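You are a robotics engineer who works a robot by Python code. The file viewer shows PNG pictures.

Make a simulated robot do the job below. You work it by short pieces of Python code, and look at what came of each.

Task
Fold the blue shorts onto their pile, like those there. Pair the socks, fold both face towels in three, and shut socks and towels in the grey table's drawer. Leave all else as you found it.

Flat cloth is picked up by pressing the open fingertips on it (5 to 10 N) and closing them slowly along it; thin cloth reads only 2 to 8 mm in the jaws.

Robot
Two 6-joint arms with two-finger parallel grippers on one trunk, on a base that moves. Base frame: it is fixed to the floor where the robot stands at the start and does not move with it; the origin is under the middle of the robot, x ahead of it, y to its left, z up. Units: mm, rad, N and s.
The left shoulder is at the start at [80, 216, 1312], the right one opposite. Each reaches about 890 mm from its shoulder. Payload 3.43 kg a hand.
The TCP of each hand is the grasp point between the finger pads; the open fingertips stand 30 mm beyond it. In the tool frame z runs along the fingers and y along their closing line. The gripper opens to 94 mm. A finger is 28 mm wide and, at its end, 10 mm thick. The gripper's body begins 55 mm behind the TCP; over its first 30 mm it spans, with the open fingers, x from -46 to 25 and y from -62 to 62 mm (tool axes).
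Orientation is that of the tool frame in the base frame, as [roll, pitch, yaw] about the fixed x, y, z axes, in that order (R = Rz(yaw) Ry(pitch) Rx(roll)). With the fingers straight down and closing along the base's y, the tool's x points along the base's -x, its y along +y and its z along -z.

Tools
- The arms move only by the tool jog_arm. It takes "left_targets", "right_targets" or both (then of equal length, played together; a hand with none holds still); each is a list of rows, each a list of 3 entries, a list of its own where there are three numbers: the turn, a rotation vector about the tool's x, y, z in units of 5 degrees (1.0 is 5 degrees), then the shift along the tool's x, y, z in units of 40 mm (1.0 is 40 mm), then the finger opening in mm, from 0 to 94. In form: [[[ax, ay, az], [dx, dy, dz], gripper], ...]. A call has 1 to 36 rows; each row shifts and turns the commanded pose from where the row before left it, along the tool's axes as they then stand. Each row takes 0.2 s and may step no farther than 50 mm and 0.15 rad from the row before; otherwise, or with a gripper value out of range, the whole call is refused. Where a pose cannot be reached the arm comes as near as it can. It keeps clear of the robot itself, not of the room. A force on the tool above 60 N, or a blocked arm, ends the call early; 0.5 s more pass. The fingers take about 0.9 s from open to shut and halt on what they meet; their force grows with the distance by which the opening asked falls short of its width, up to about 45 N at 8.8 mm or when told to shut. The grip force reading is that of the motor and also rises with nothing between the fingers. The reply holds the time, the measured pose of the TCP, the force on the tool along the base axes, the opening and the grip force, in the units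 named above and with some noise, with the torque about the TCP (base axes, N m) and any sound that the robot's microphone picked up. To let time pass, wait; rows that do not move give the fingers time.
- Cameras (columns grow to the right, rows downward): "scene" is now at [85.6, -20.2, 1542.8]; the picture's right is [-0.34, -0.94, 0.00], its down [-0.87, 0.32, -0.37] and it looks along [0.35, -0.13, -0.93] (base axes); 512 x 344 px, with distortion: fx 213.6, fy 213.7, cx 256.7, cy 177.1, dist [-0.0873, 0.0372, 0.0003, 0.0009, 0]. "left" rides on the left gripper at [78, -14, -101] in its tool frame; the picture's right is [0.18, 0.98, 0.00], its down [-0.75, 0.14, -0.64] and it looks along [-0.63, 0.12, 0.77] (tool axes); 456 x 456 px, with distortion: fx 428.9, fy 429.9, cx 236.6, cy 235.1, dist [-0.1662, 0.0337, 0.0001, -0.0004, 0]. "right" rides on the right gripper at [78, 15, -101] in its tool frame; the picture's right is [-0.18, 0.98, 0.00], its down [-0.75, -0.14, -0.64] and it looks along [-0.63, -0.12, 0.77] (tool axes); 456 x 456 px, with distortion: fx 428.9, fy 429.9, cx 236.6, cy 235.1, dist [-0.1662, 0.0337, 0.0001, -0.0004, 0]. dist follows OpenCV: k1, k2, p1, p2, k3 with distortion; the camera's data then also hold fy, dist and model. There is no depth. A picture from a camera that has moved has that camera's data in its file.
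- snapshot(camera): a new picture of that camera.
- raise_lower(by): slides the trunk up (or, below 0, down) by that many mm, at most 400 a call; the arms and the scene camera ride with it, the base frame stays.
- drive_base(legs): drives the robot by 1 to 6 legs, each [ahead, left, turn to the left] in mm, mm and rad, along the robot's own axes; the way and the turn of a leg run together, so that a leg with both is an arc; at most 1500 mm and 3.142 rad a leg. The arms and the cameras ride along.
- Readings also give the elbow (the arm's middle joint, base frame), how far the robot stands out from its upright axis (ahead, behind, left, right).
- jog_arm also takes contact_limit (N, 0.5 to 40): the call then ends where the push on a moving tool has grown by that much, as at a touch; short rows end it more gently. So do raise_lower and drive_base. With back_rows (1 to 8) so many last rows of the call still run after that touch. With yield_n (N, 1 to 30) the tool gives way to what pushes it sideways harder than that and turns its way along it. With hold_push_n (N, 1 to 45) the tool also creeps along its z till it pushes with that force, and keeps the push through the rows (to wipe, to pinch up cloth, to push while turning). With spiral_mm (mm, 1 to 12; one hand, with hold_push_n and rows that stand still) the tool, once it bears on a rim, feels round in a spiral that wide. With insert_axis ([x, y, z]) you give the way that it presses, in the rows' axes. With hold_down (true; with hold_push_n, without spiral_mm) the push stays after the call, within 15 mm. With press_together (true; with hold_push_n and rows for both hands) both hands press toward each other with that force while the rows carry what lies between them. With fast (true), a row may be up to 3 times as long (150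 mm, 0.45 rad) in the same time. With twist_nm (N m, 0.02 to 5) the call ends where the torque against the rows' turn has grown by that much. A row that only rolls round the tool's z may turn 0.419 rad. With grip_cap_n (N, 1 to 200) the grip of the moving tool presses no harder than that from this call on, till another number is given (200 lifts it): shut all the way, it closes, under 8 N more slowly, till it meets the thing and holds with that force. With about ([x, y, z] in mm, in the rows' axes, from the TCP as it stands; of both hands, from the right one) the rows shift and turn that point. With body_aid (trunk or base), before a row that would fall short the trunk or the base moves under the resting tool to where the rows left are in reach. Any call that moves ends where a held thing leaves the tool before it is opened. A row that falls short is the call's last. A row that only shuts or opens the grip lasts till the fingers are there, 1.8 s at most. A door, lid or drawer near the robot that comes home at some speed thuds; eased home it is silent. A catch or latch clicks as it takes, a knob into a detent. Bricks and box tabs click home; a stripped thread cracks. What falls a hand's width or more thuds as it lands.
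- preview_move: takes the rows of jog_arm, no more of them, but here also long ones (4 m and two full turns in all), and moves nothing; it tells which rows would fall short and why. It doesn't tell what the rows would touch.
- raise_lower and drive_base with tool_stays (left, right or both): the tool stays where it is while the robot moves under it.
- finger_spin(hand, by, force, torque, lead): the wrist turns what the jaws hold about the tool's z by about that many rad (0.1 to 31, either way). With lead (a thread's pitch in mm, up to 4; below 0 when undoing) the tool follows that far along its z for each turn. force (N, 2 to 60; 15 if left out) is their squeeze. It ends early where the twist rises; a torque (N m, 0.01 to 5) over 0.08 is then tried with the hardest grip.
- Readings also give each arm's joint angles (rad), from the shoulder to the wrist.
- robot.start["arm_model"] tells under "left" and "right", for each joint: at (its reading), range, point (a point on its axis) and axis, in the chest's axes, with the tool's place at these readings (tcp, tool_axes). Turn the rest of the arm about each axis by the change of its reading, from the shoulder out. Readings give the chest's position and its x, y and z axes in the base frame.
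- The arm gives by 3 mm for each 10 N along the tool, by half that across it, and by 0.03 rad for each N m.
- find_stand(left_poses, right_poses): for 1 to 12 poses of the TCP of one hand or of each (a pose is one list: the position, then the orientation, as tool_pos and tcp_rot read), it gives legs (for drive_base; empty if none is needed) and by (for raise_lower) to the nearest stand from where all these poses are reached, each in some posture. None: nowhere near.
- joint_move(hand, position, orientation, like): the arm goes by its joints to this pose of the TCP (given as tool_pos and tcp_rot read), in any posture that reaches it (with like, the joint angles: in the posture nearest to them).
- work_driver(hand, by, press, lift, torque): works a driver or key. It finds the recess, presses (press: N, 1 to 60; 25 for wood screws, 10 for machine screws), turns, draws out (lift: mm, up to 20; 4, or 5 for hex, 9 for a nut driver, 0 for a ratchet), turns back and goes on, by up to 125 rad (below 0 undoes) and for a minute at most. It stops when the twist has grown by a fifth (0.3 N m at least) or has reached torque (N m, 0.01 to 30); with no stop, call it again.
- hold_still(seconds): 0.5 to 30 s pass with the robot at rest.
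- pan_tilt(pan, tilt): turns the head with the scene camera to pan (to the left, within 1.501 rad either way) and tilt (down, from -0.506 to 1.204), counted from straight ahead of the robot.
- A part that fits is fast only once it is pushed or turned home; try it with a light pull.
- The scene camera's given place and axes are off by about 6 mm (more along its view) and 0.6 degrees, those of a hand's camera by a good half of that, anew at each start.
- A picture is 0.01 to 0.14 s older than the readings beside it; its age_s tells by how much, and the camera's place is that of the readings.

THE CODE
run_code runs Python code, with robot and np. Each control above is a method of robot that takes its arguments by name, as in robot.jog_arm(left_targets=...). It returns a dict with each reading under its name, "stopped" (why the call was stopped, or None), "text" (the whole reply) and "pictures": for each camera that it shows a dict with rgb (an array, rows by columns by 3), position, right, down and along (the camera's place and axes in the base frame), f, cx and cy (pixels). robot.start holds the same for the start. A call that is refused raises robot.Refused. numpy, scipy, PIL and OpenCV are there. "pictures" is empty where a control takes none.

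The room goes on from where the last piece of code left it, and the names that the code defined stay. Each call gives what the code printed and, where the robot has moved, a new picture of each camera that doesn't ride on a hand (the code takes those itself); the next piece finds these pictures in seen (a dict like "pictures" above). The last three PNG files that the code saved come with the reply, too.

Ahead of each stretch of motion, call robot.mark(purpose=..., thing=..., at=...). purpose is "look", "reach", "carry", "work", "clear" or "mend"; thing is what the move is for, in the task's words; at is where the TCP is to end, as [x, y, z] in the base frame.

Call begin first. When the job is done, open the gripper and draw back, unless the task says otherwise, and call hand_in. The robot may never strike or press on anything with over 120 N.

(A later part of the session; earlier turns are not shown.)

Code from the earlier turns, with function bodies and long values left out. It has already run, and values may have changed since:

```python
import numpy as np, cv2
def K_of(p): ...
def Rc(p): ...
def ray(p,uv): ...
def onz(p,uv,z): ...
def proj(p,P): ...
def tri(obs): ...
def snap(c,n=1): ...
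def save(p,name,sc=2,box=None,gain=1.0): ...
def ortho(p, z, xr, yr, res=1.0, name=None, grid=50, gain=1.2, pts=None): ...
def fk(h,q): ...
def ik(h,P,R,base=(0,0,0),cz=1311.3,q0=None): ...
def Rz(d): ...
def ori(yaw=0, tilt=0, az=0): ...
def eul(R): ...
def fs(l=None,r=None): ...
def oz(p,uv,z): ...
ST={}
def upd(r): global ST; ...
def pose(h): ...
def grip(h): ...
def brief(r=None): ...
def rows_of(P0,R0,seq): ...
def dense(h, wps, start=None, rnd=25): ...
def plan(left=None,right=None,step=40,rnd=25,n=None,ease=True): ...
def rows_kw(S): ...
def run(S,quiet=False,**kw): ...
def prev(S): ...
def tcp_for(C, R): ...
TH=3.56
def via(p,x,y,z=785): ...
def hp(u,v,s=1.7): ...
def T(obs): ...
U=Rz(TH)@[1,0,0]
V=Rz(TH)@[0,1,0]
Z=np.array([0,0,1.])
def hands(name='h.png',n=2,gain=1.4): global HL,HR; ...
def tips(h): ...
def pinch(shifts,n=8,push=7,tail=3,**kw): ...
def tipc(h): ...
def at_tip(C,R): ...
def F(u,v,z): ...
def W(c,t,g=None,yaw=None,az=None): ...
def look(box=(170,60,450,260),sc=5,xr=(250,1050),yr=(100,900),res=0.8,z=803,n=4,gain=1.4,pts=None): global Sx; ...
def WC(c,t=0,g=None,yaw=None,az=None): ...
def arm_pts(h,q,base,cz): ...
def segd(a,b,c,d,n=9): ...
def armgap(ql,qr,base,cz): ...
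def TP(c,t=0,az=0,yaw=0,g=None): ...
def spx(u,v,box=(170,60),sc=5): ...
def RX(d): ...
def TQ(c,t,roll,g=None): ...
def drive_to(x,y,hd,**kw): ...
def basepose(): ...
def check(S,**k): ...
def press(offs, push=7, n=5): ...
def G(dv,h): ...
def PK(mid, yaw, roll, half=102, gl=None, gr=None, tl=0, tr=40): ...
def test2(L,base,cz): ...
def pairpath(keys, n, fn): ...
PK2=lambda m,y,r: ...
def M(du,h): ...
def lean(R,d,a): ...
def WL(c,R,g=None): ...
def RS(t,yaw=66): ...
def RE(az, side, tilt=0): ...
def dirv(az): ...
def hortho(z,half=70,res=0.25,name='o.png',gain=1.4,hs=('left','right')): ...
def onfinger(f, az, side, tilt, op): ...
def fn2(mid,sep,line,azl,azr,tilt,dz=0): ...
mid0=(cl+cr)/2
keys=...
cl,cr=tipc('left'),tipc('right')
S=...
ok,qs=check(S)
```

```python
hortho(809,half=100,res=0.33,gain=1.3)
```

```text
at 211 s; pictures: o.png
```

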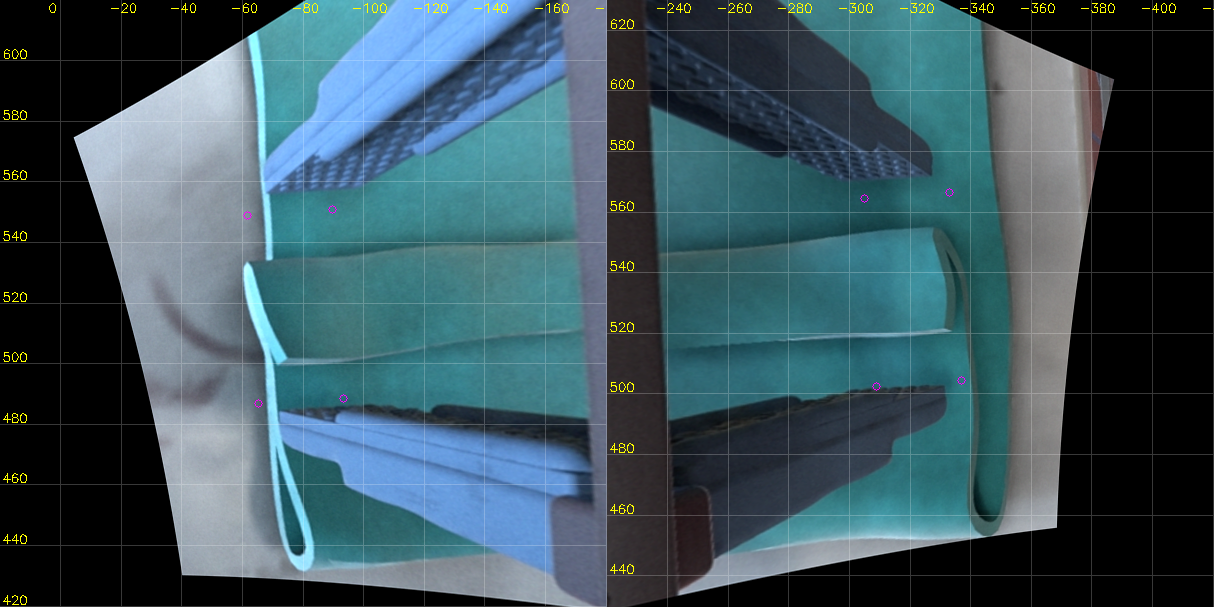

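```python
Rl,Rr=RE(TH,'left'),RE(TH,'right')
cl,cr=tipc('left'),tipc('right')
l1=np.array([517,-110,809.3]);r1=np.array([528,-288,808.5])
S=plan(left=[WL([517,-104,816],Rl,62),WL(l1,Rl,62),WL(l1+U*55,Rl,62),WL(l1+U*92+Z*1,Rl,62)],
       right=[WL([529,-294,815],Rr,62),WL(r1,Rr,62),WL(r1+U*55,Rr,62),WL(r1+U*92+Z*1,Rr,62)],step=14,rnd=5)
ok,qs=check(S);print(ok,armgap(qs['left'],qs['right'],basepose(),1427));prev(S)
robot.mark(purpose='work',thing='teal face towel',at=[float(v) for v in S['left'][-1][0]])
r=run(S)
look((190,90,370,240),5,(300,820),(-420,100),0.7,806,4,1.3)
hands(gain=1.2)
```

```text
left n 11 maxerr 0.0 @ 0 low elbow [ 239.   69. 1081.] maxdq 0.07 qend [-0.52  0.53  0.    0.88  0.   -1.41 -1.06]
right n 11 maxerr 0.0 @ 0 low elbow [ 210. -304. 1065.] maxdq 0.05 qend [ 0.01  0.29  0.    1.26 -0.   -1.54 -1.58]
True 178.3413653370674
every row is in reach
t=213.5 stop=None base=[72.3, -95.6, 0.065] cz=1426.7
 left: [608.5, -104.0, 840.0] z=[-0.  0. -1.] F=[-1.2, 0.4, 2.0] w=62.4 g=0.2 elb=[333.0, 29.0, 1134.0]
 right: [620.0, -281.9, 839.8] z=[ 0. -0. -1.] F=[-1.4, 0.0, -0.9] w=62.1 g=0.1 elb=[303.0, -299.0, 1090.0] left joints allow a turn about the tool's z of: [1.92, -4.014] right joints allow a turn about the tool's z of: [4.538, -1.396]
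at 214 s; pictures: scene, s.png, o.png, h.png
```

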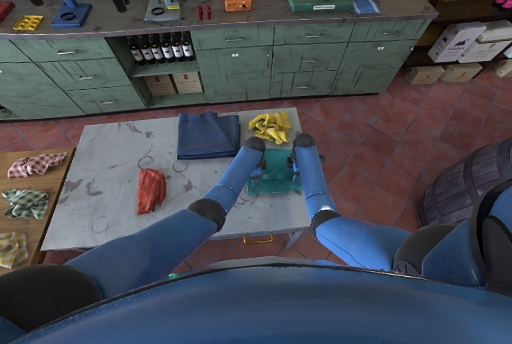

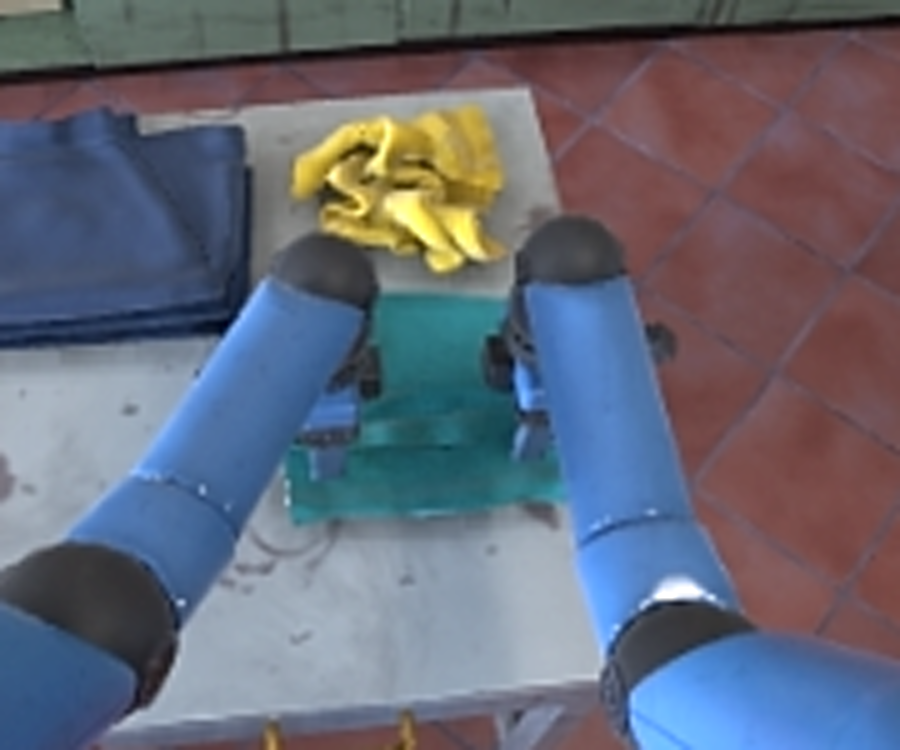

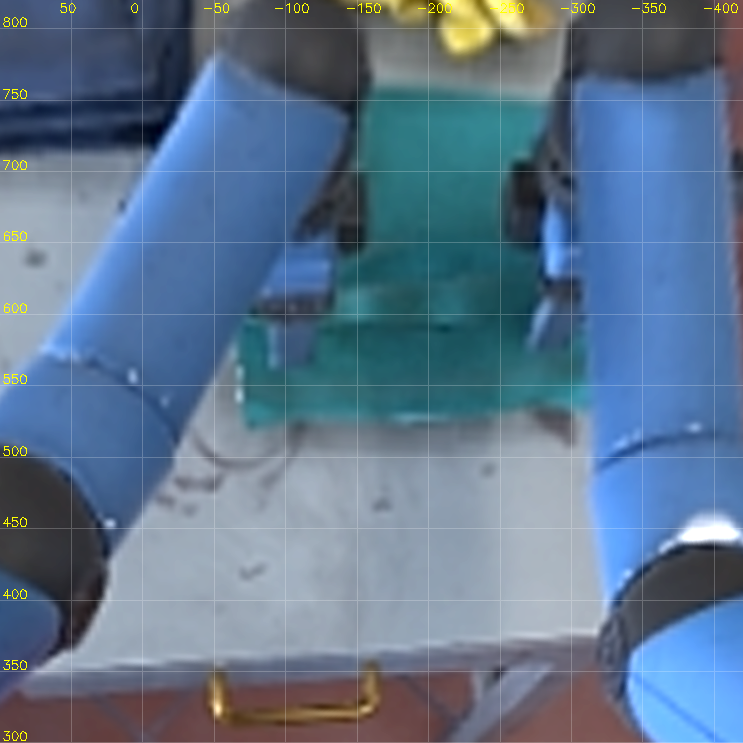

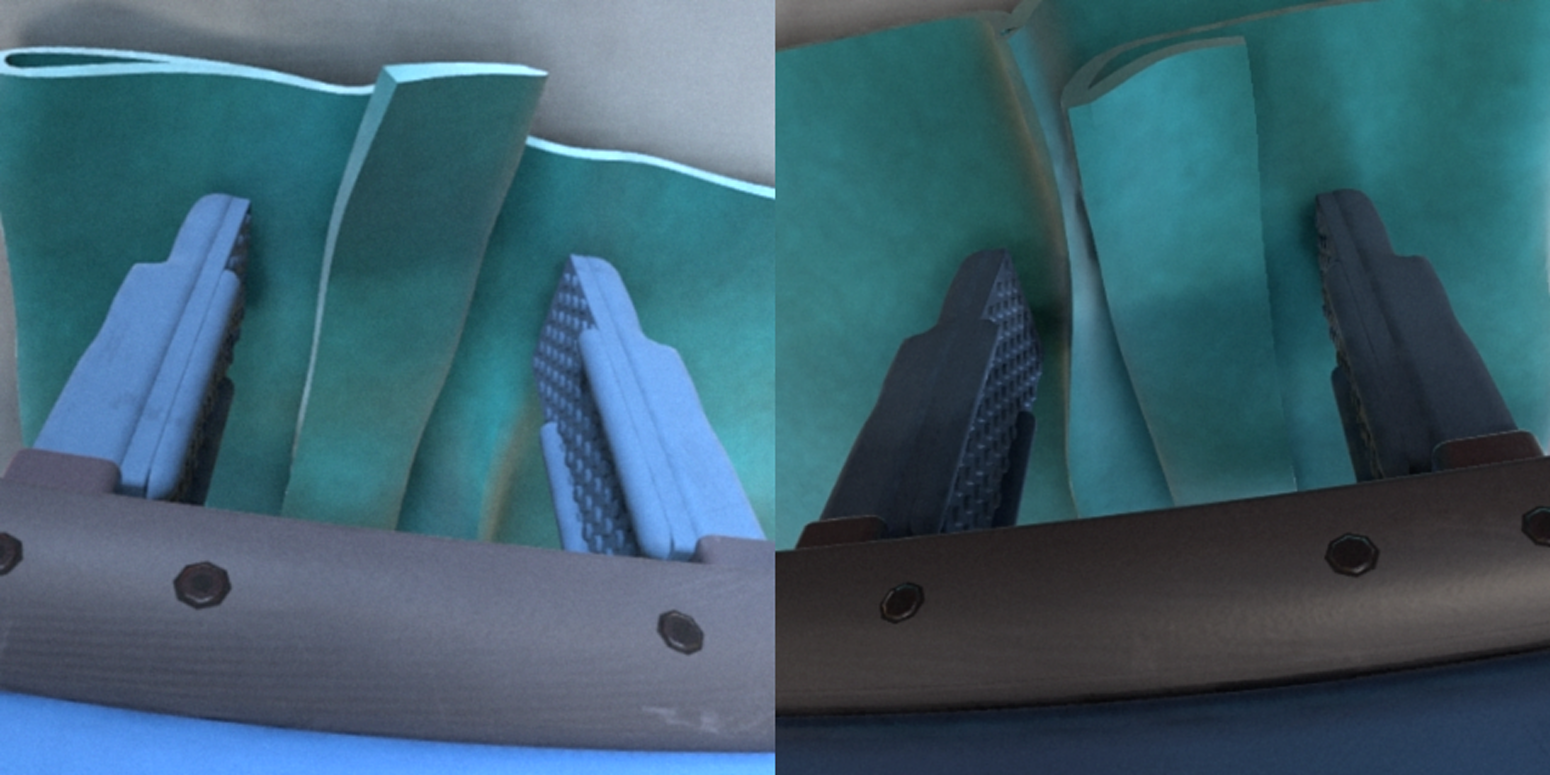

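```python
cl,cr=tipc('left'),tipc('right')
S=plan(left=[WL(cl-U*20-Z*0.7,Rl,62),WL(cl-U*100-Z*0.7,Rl,62)],
       right=[WL(cr-U*20-Z*0.7,Rr,62),WL(cr-U*100-Z*0.7,Rr,62)],step=18,rnd=0)
for h in S:
    P,R,g=S[h][-1];S[h].append((P+Z*4.2,R,g))
robot.mark(purpose='mend',thing='teal face towel',at=[float(v) for v in S['left'][-1][0]])
r=run(S)
look((190,90,370,240),5,(300,820),(-420,100),0.7,806,4,1.3)
hands(gain=1.2);print(tipc('left'),tipc('right'))
```

```text
t=215.9 stop=None base=[72.3, -95.6, 0.065] cz=1426.7
 left: [508.1, -110.5, 843.1] z=[-0. -0. -1.] F=[0.3, 0.6, 0.0] w=62.4 g=0.1 elb=[239.0, 60.0, 1083.0]
 right: [519.1, -288.2, 843.8] z=[ 0. -0. -1.] F=[0.0, 0.8, -0.4] w=62.1 g=0.0 elb=[199.0, -304.0, 1064.0] left joints allow a turn about the tool's z of: [1.92, -3.84] right joints allow a turn about the tool's z of: [4.538, -1.396]
[ 508.05230987 -110.50292246  813.10003805] [ 519.21122576 -288.25334017  813.80025361]
at 216 s; pictures: scene, s.png, o.png, h.png
```

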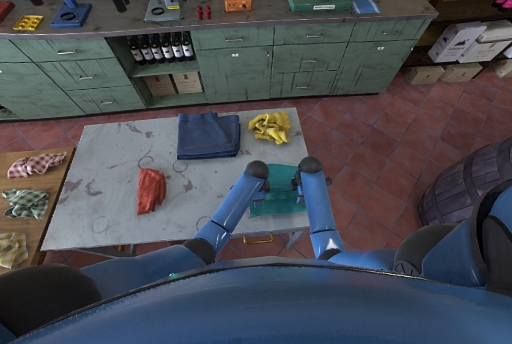

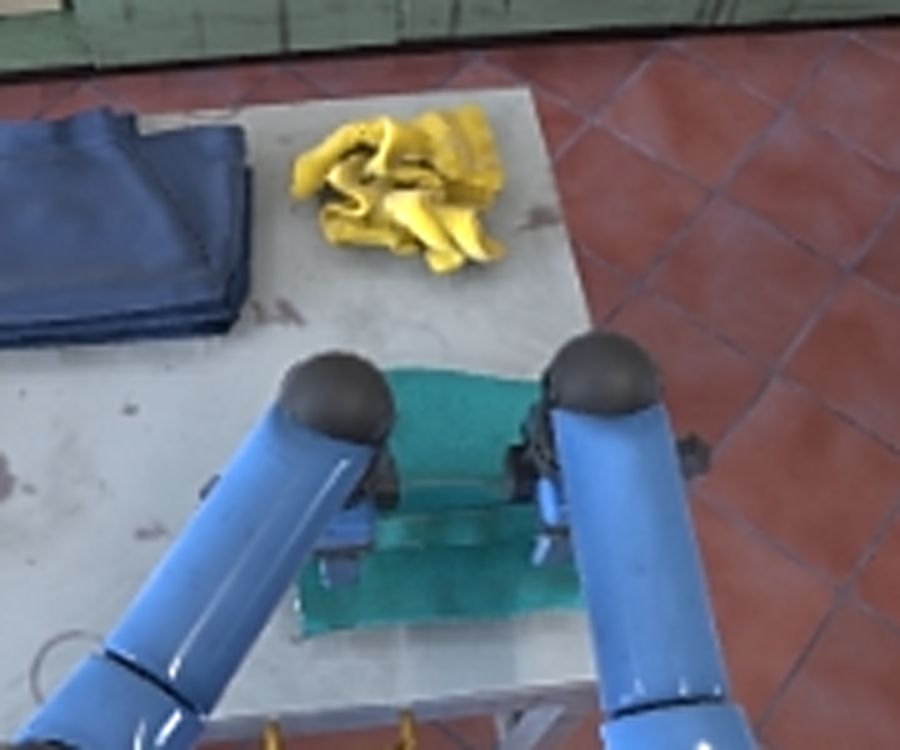

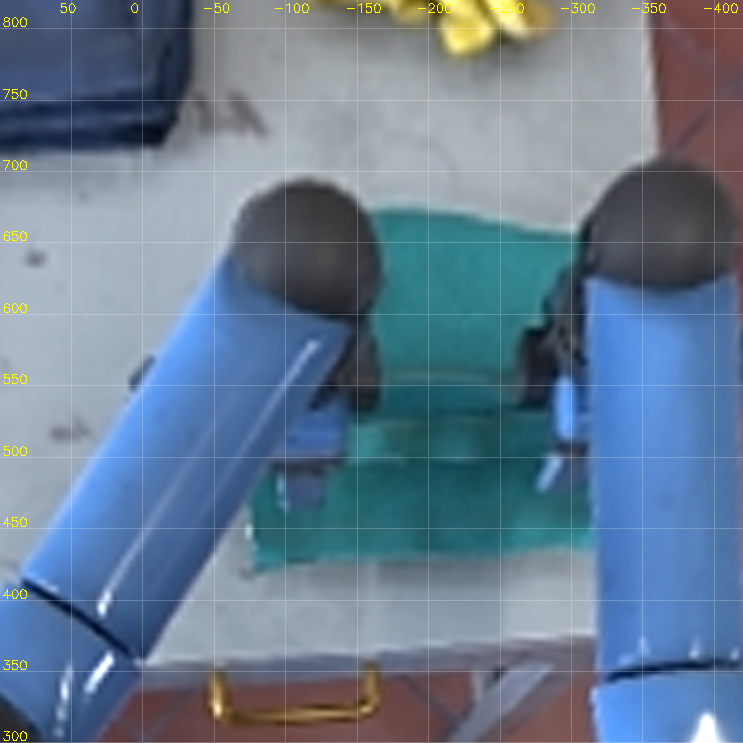

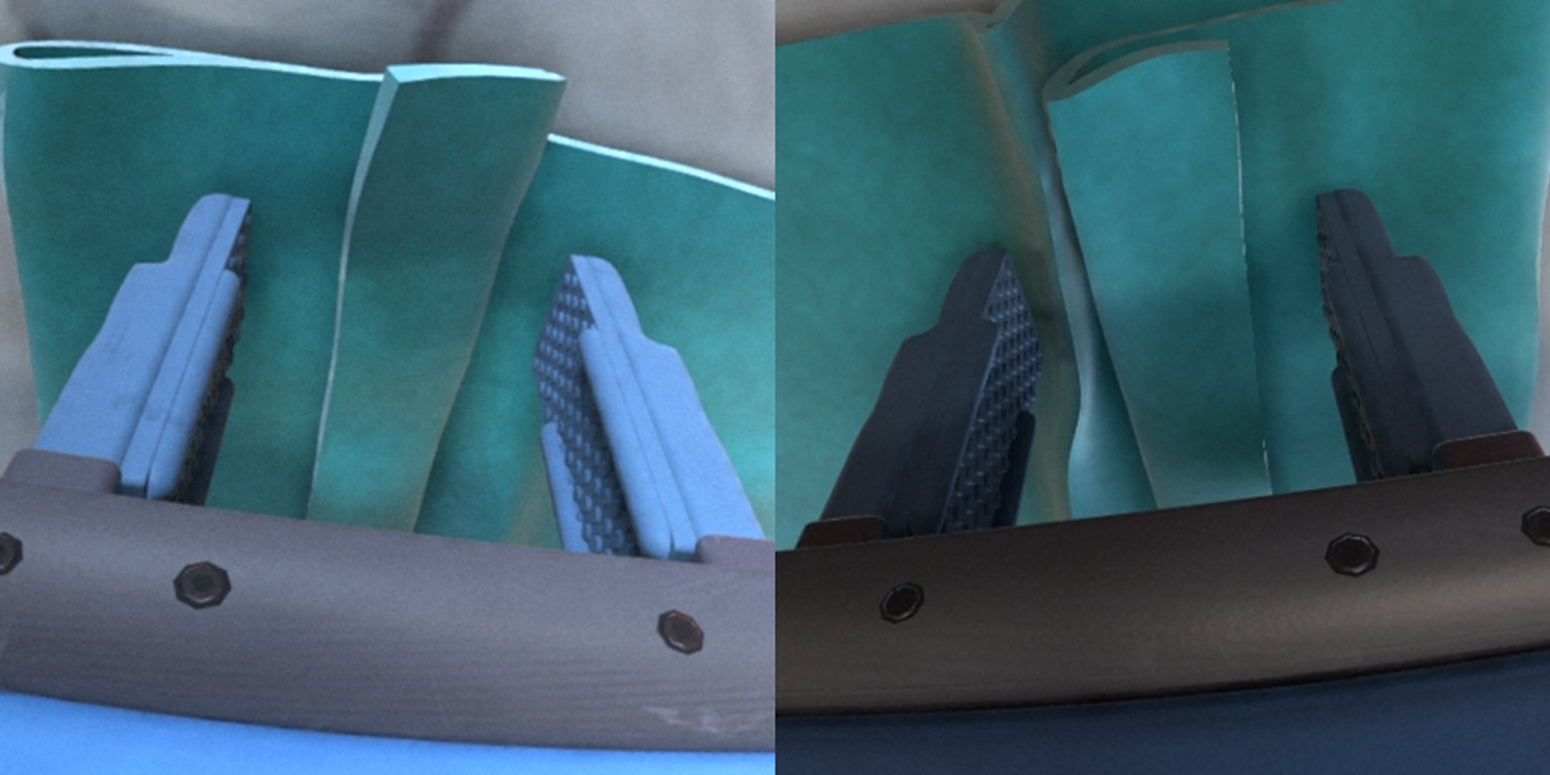

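```python
cl,cr=tipc('left'),tipc('right')
a=cl+U*34;a[2]=812.8;b=cr+U*34;b[2]=812.3
S=plan(left=[WL(a,Rl,62)],right=[WL(b,Rr,62)],n=3,ease=False)
robot.mark(purpose='mend',thing='teal face towel',at=[float(v) for v in S['left'][-1][0]])
r=run(S)
look((190,90,370,240),5,(300,820),(-420,100),0.7,806,4,1.3)
hands(gain=1.2);print(tipc('left'),tipc('right'))
```

```text
t=217.1 stop=None base=[72.3, -95.6, 0.065] cz=1426.7
 left: [542.7, -108.4, 843.3] z=[-0. -0. -1.] F=[-1.3, 1.0, 0.7] w=62.4 g=0.1 elb=[268.0, 49.0, 1095.0]
 right: [554.2, -285.9, 842.2] z=[-0.  0. -1.] F=[-0.7, 0.7, -0.2] w=62.1 g=0.2 elb=[236.0, -303.0, 1070.0] left joints allow a turn about the tool's z of: [1.92, -3.84] right joints allow a turn about the tool's z of: [4.538, -1.396]
[ 542.65230987 -108.40292246  813.30003805] [ 554.0830199  -285.75706095  812.2005686 ]
at 217 s; pictures: scene, s.png, o.png, h.png
```

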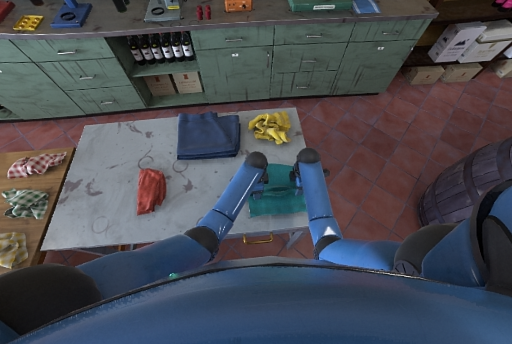

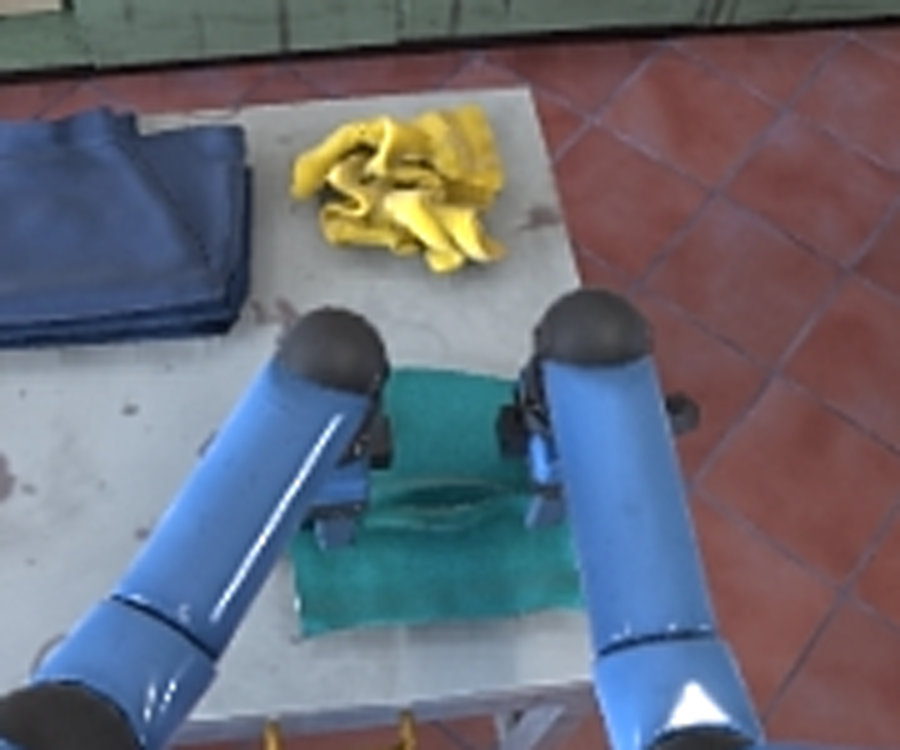

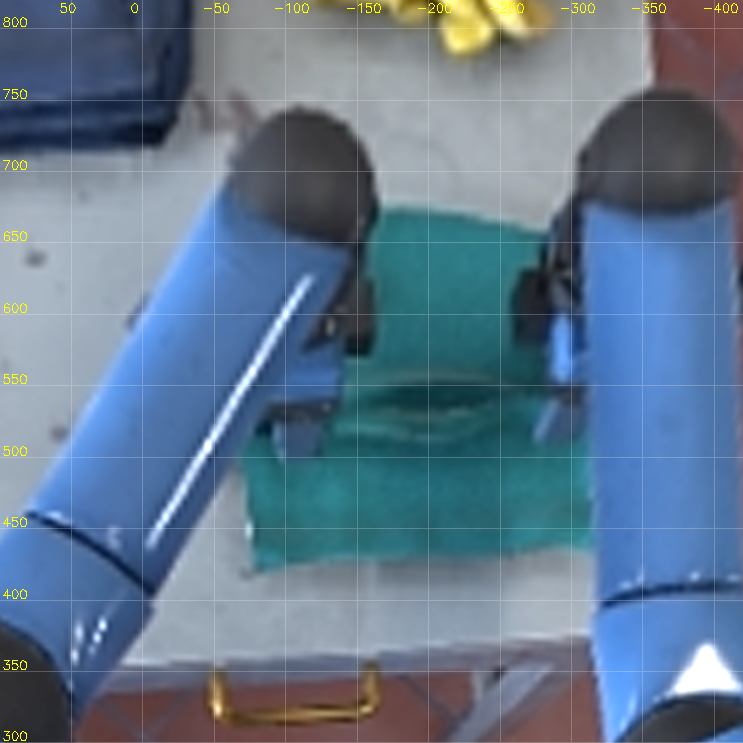

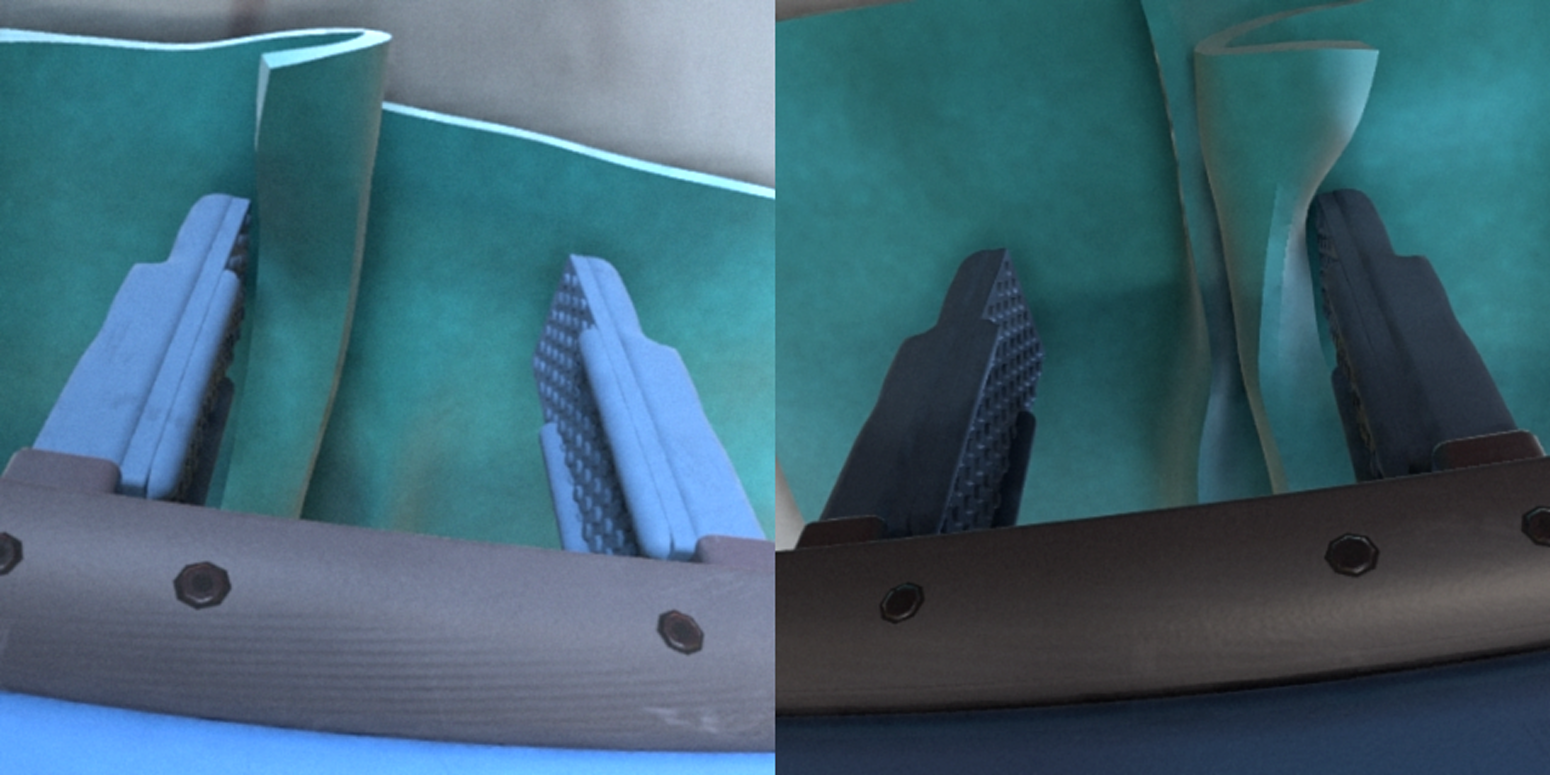

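```python
cl,cr=tipc('left'),tipc('right')
S=plan(left=[WL(cl+U*20,Rl,62),WL(cl+U*40+Z*5+V*4,Rl,62),WL([630,-80,845],Rl,40)],
       right=[WL(cr+U*20,Rr,62),WL(cr+U*40+Z*5-V*4,Rr,62),WL([632,-312,845],Rr,40)],step=16,rnd=10)
ok,qs=check(S)
robot.mark(purpose='mend',thing='teal face towel',at=[float(v) for v in S['left'][-1][0]])
r=run(S)
look((190,90,370,240),5,(300,820),(-420,100),0.7,806,4,1.3)
hands(gain=1.2);print(tipc('left'),tipc('right'))
```

```text
left n 8 maxerr 0.0 @ 1 low elbow [ 276.   47. 1099.] maxdq 0.05 qend [-0.46  0.54  0.    0.98  0.   -1.52 -1.12]
right n 8 maxerr 0.0 @ 3 low elbow [ 244. -302. 1071.] maxdq 0.04 qend [ 0.08  0.31  0.    1.33 -0.   -1.64 -1.65]
t=219.2 stop=None base=[72.3, -95.6, 0.065] cz=1426.7
 left: [629.8, -79.3, 874.9] z=[-0. -0. -1.] F=[-1.6, 0.8, 0.1] w=40.3 g=0.0 elb=[338.0, 41.0, 1134.0]
 right: [632.2, -312.6, 875.2] z=[-0. -0. -1.] F=[-0.4, 0.3, -0.5] w=40.0 g=0.0 elb=[313.0, -308.0, 1094.0] left joints allow a turn about the tool's z of: [1.745, -4.014] right joints allow a turn about the tool's z of: [4.538, -1.222]
[629.79189707 -79.36069329 844.90006249] [ 632.09243306 -312.6067637   845.20019361]
at 219 s; pictures: scene, s.png, o.png, h.png
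```

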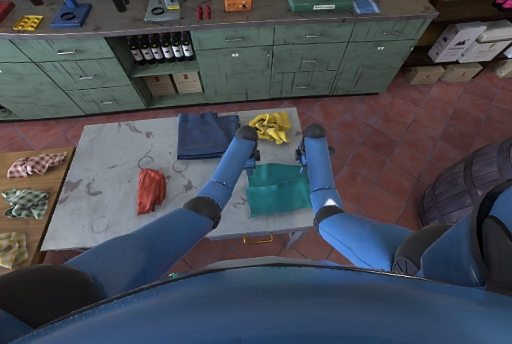

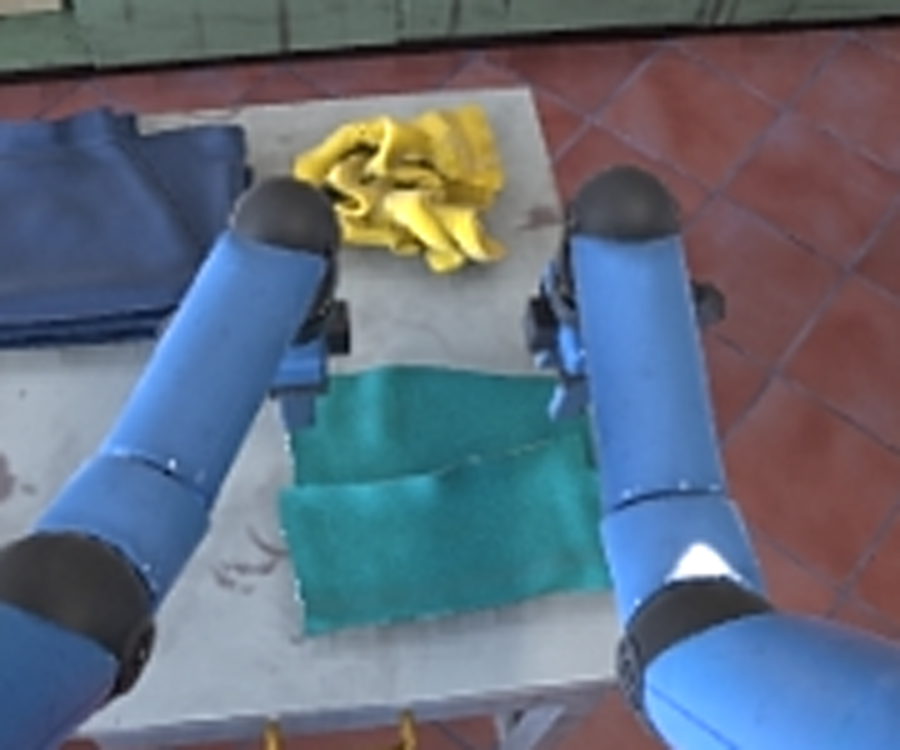

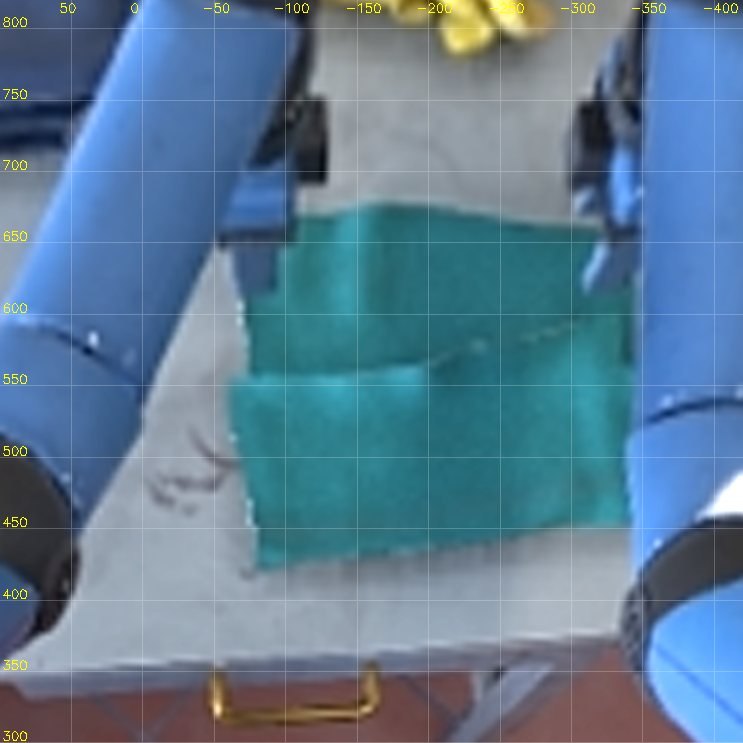

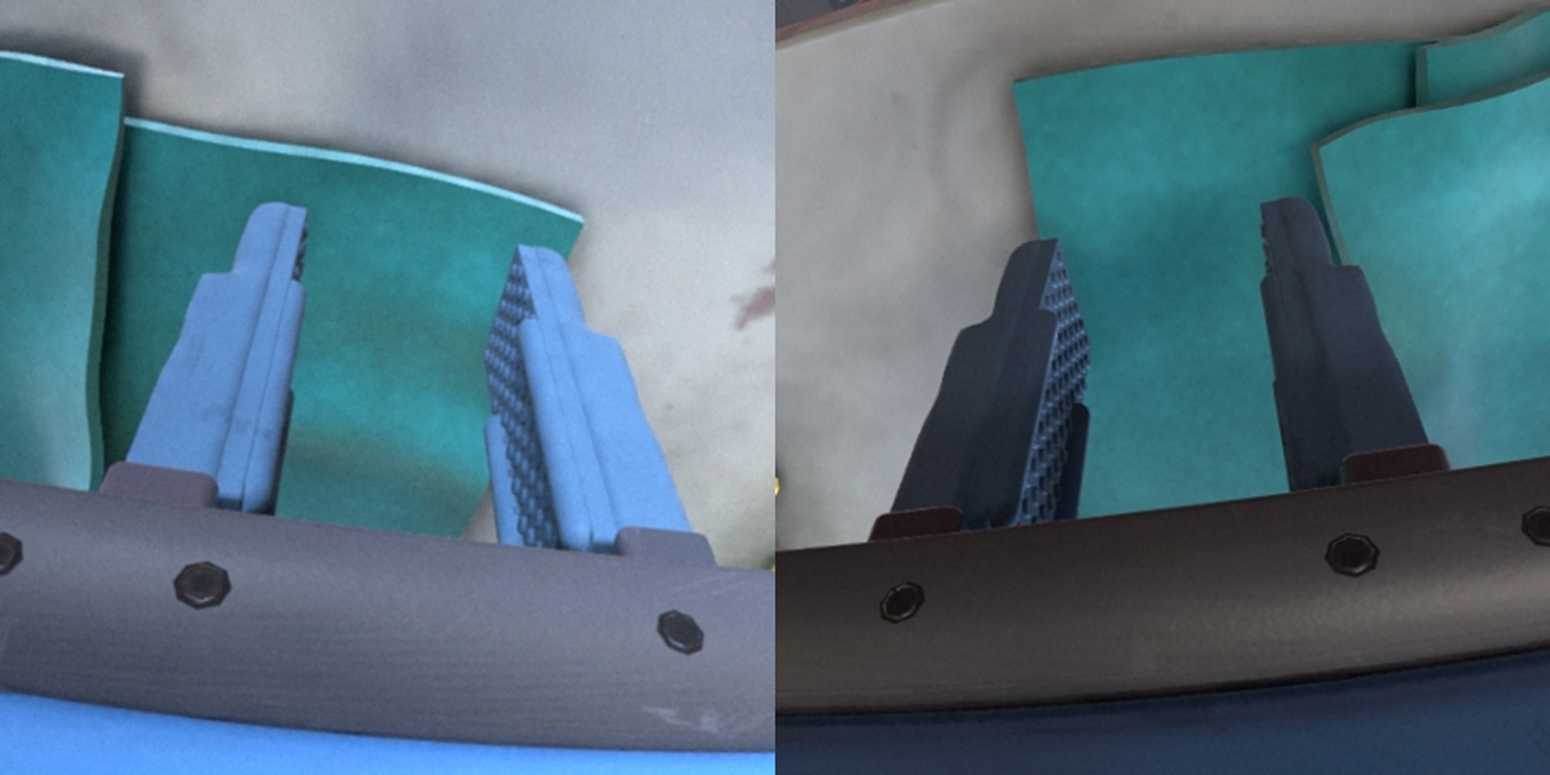

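```python
hortho(806,half=100,res=0.33,gain=1.3)
Sx=snap('scene',8)
ortho(Sx,807,(400,700),(-380,-40),0.4,'s.png',gain=1.6,grid=20)
```

```text
at 219 s; pictures: o.png, s.png
```

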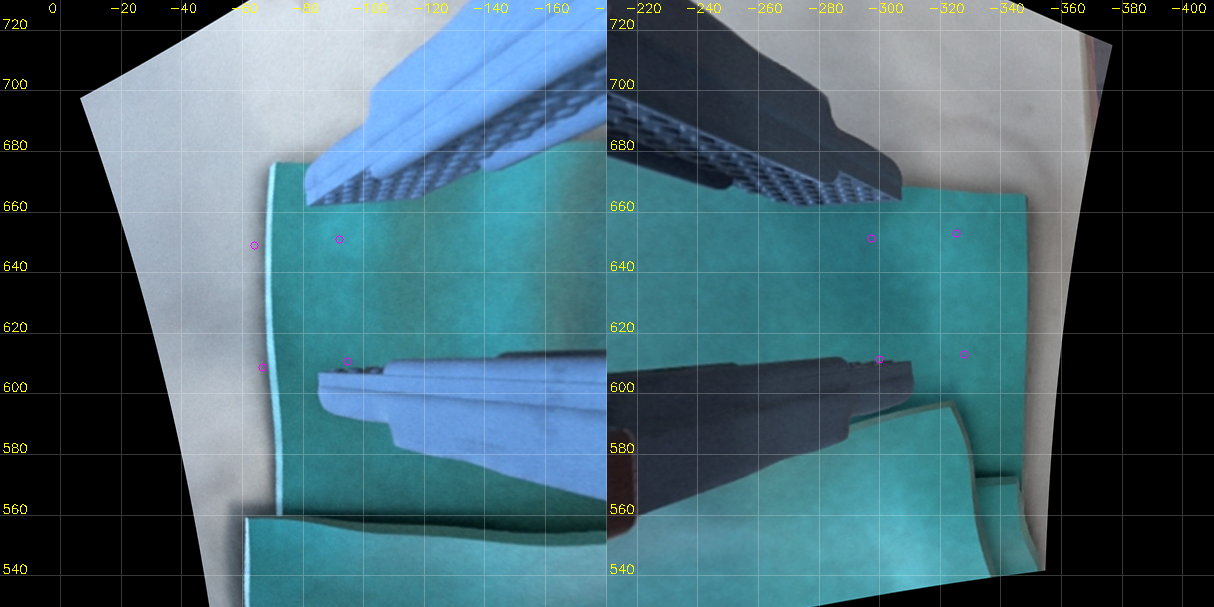

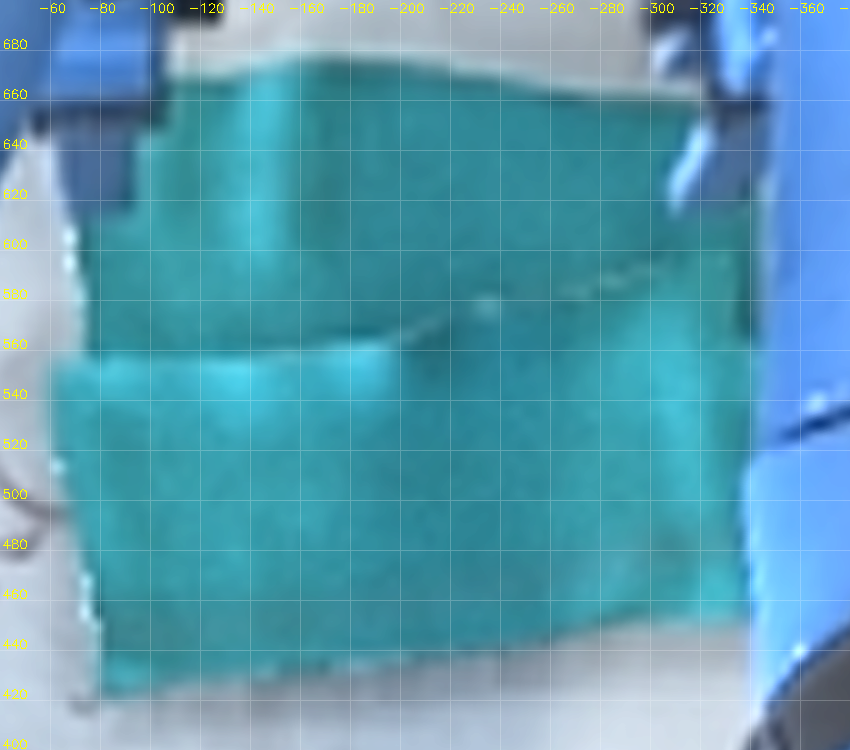

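```python
Rl,Rr=RE(2,'left'),RE(-1,'right')
op=28
cl=np.array([671-op/2,-87,812.]);cr=np.array([662-op/2,-329,811.5])
S=plan(left=[WL(cl+[-4,1,14],Rl,op),WL(cl,Rl,op)],right=[WL(cr+[-3,2,14],Rr,op),WL(cr,Rr,op)],step=18,rnd=8)
ok,qs=check(S)
if ok:
    robot.mark(purpose='reach',thing='teal face towel',at=[float(v) for v in S['left'][-1][0]])
    r=run(S)
    hands(gain=1.2);hortho(805,half=50,res=0.18,gain=1.3);print(tipc('left'),tipc('right'))
```

```text
left n 3 maxerr 0.0 @ 0 low elbow [ 354.   36. 1147.] maxdq 0.19 qend [-0.45  0.74  0.    0.51  0.   -1.25 -1.15]
right n 3 maxerr 0.0 @ 2 low elbow [ 321. -311. 1097.] maxdq 0.07 qend [ 0.11  0.38  0.    1.13 -0.   -1.51 -1.6 ]
t=220.3 stop=None base=[72.3, -95.6, 0.065] cz=1426.7
 left: [656.6, -87.5, 842.1] z=[ 0. -0. -1.] F=[-1.2, 1.8, 0.8] w=28.3 g=0.0 elb=[388.0, 22.0, 1182.0]
 right: [647.1, -328.2, 841.4] z=[ 0. -0. -1.] F=[-0.3, -0.8, 0.3] w=28.0 g=0.1 elb=[332.0, -314.0, 1103.0] left joints allow a turn about the tool's z of: [1.745, -4.014] right joints allow a turn about the tool's z of: [4.538, -1.396]
[656.64986176 -87.55828104 812.10009805] [ 647.20691632 -328.26152433  811.40025361]
at 220 s; pictures: scene, h.png, o.png
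```

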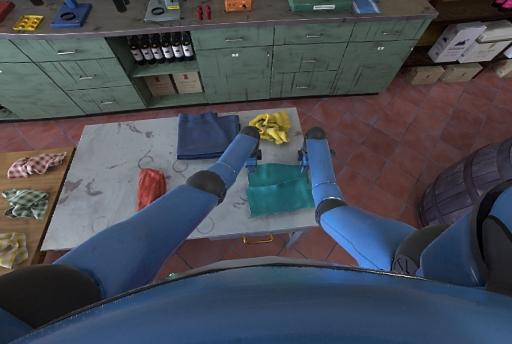

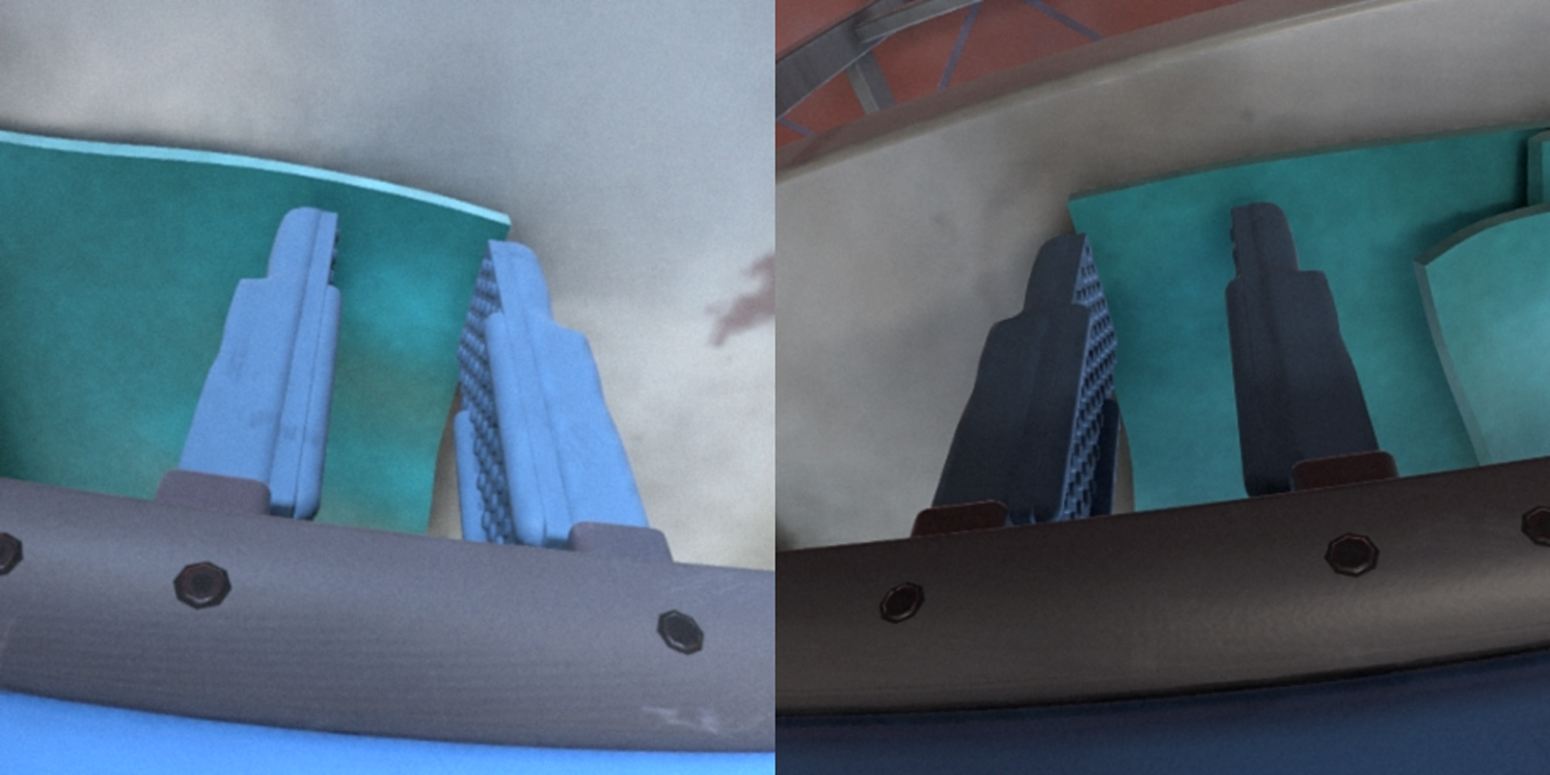

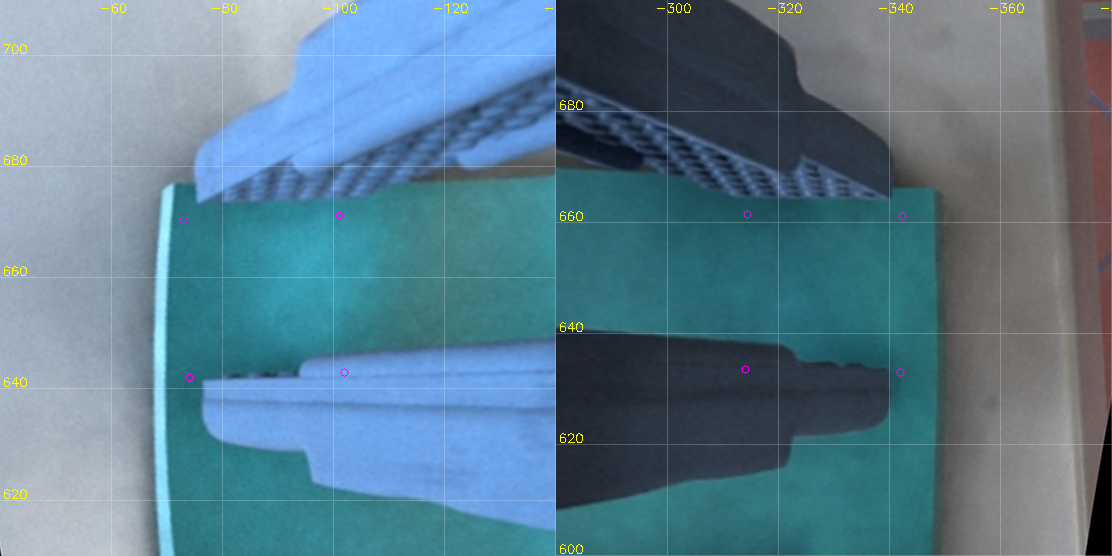

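```python
robot.mark(purpose='reach',thing='teal face towel',at=[float(v) for v in pose('left')[0]-Z*8])
r=press({'left':(-0.5,0,-4.5),'right':(-1.5,0,-4.5)},7,n=4);brief(r);print(tipc('left'),tipc('right'))
r=pinch({'left':-dirv(2)*12,'right':-dirv(-1)*12},n=6,push=7,tail=2)
hands(gain=1.2)
```

```text
t=222.1 stop=None base=[72.3, -95.6, 0.065] cz=1426.9
 left: [655.7, -87.1, 834.1] z=[ 0. -0. -1.] F=[-1.8, 0.7, 5.3] w=28.3 g=0.0 elb=[397.0, 19.0, 1194.0]
 right: [646.1, -328.2, 833.9] z=[ 0. -0. -1.] F=[-0.2, 0.4, 5.9] w=28.0 g=0.1 elb=[333.0, -314.0, 1104.0] left joints allow a turn about the tool's z of: [1.745, -4.014] right joints allow a turn about the tool's z of: [4.538, -1.396]
[655.80982437 -87.15616895 804.10025361] [ 646.20691632 -328.26152433  803.90025361]
t=224.0 stop=None base=[72.3, -95.5, 0.065] cz=1426.8
 left: [645.8, -88.0, 834.0] z=[ 0.01 -0.   -1.  ] F=[1.3, 2.8, 8.3] w=9.0 g=20.5 elb=[376.0, 25.0, 1170.0]
 right: [635.0, -328.0, 834.2] z=[ 0.01 -0.   -1.  ] F=[2.1, 1.9, 7.1] w=8.6 g=19.6 elb=[320.0, -313.0, 1097.0] left joints allow a turn about the tool's z of: [1.745, -4.014] right joints allow a turn about the tool's z of: [4.538, -1.396]
at 224 s; pictures: scene, h.png
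```

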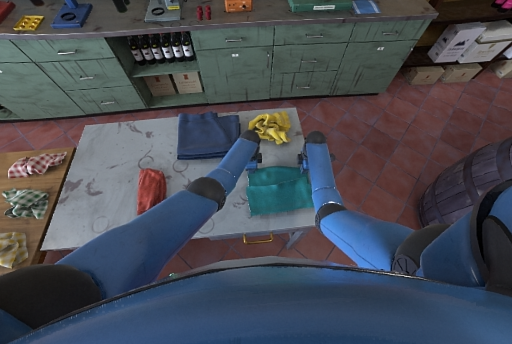

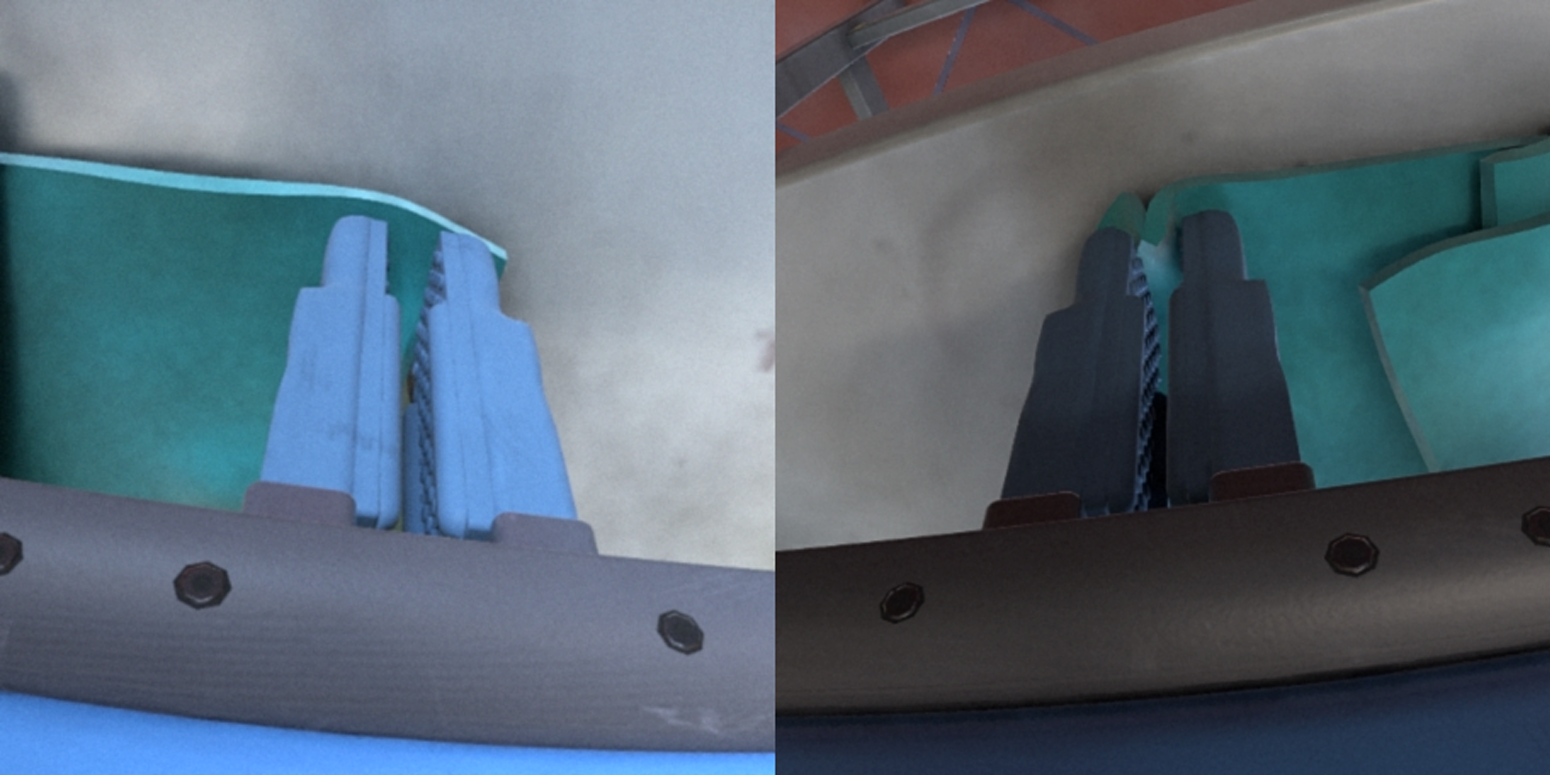

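```python
Pr,Rr_=pose('right');cl=tipc('left')
Rl=RE(2,'left')
seqL=[WL(cl+[-2,0,7],Rl,14),WL(cl+[-8,0,10],Rl,30),WL([633,-88,813],Rl,42),WL([632.5,-88,810],Rl,42)]
S={'left':seqL,'right':[(Pr-Z*0.8,Rr_,4),(Pr-Z*0.8,Rr_,0),(Pr-Z*0.3,Rr_,0),(Pr,Rr_,0)]}
robot.mark(purpose='mend',thing='teal face towel',at=[float(v) for v in S['left'][-1][0]])
r=run(S)
hands(gain=1.2);hortho(805,half=50,res=0.18,gain=1.3);print(tipc('left'),tipc('right'),ST['left_moment'],ST['right_moment'])
```

```text
t=226.0 stop=None base=[72.3, -95.5, 0.065] cz=1426.7
 left: [630.9, -87.0, 836.6] z=[-0. -0. -1.] F=[-1.6, 1.3, -0.8] w=41.8 g=0.1 elb=[354.0, 31.0, 1149.0]
 right: [634.8, -327.9, 834.1] z=[ 0.01 -0.   -1.  ] F=[0.1, 1.3, 7.2] w=8.5 g=20.0 elb=[320.0, -313.0, 1097.0] left joints allow a turn about the tool's z of: [1.745, -4.014] right joints allow a turn about the tool's z of: [4.538, -1.396]
[630.88989896 -87.06039289 806.60006249] [ 634.96672175 -327.96287641  804.10052916] [-0.27, -0.06, 0.13] [0.1, -0.01, -0.12]
at 226 s; pictures: scene, h.png, o.png
```

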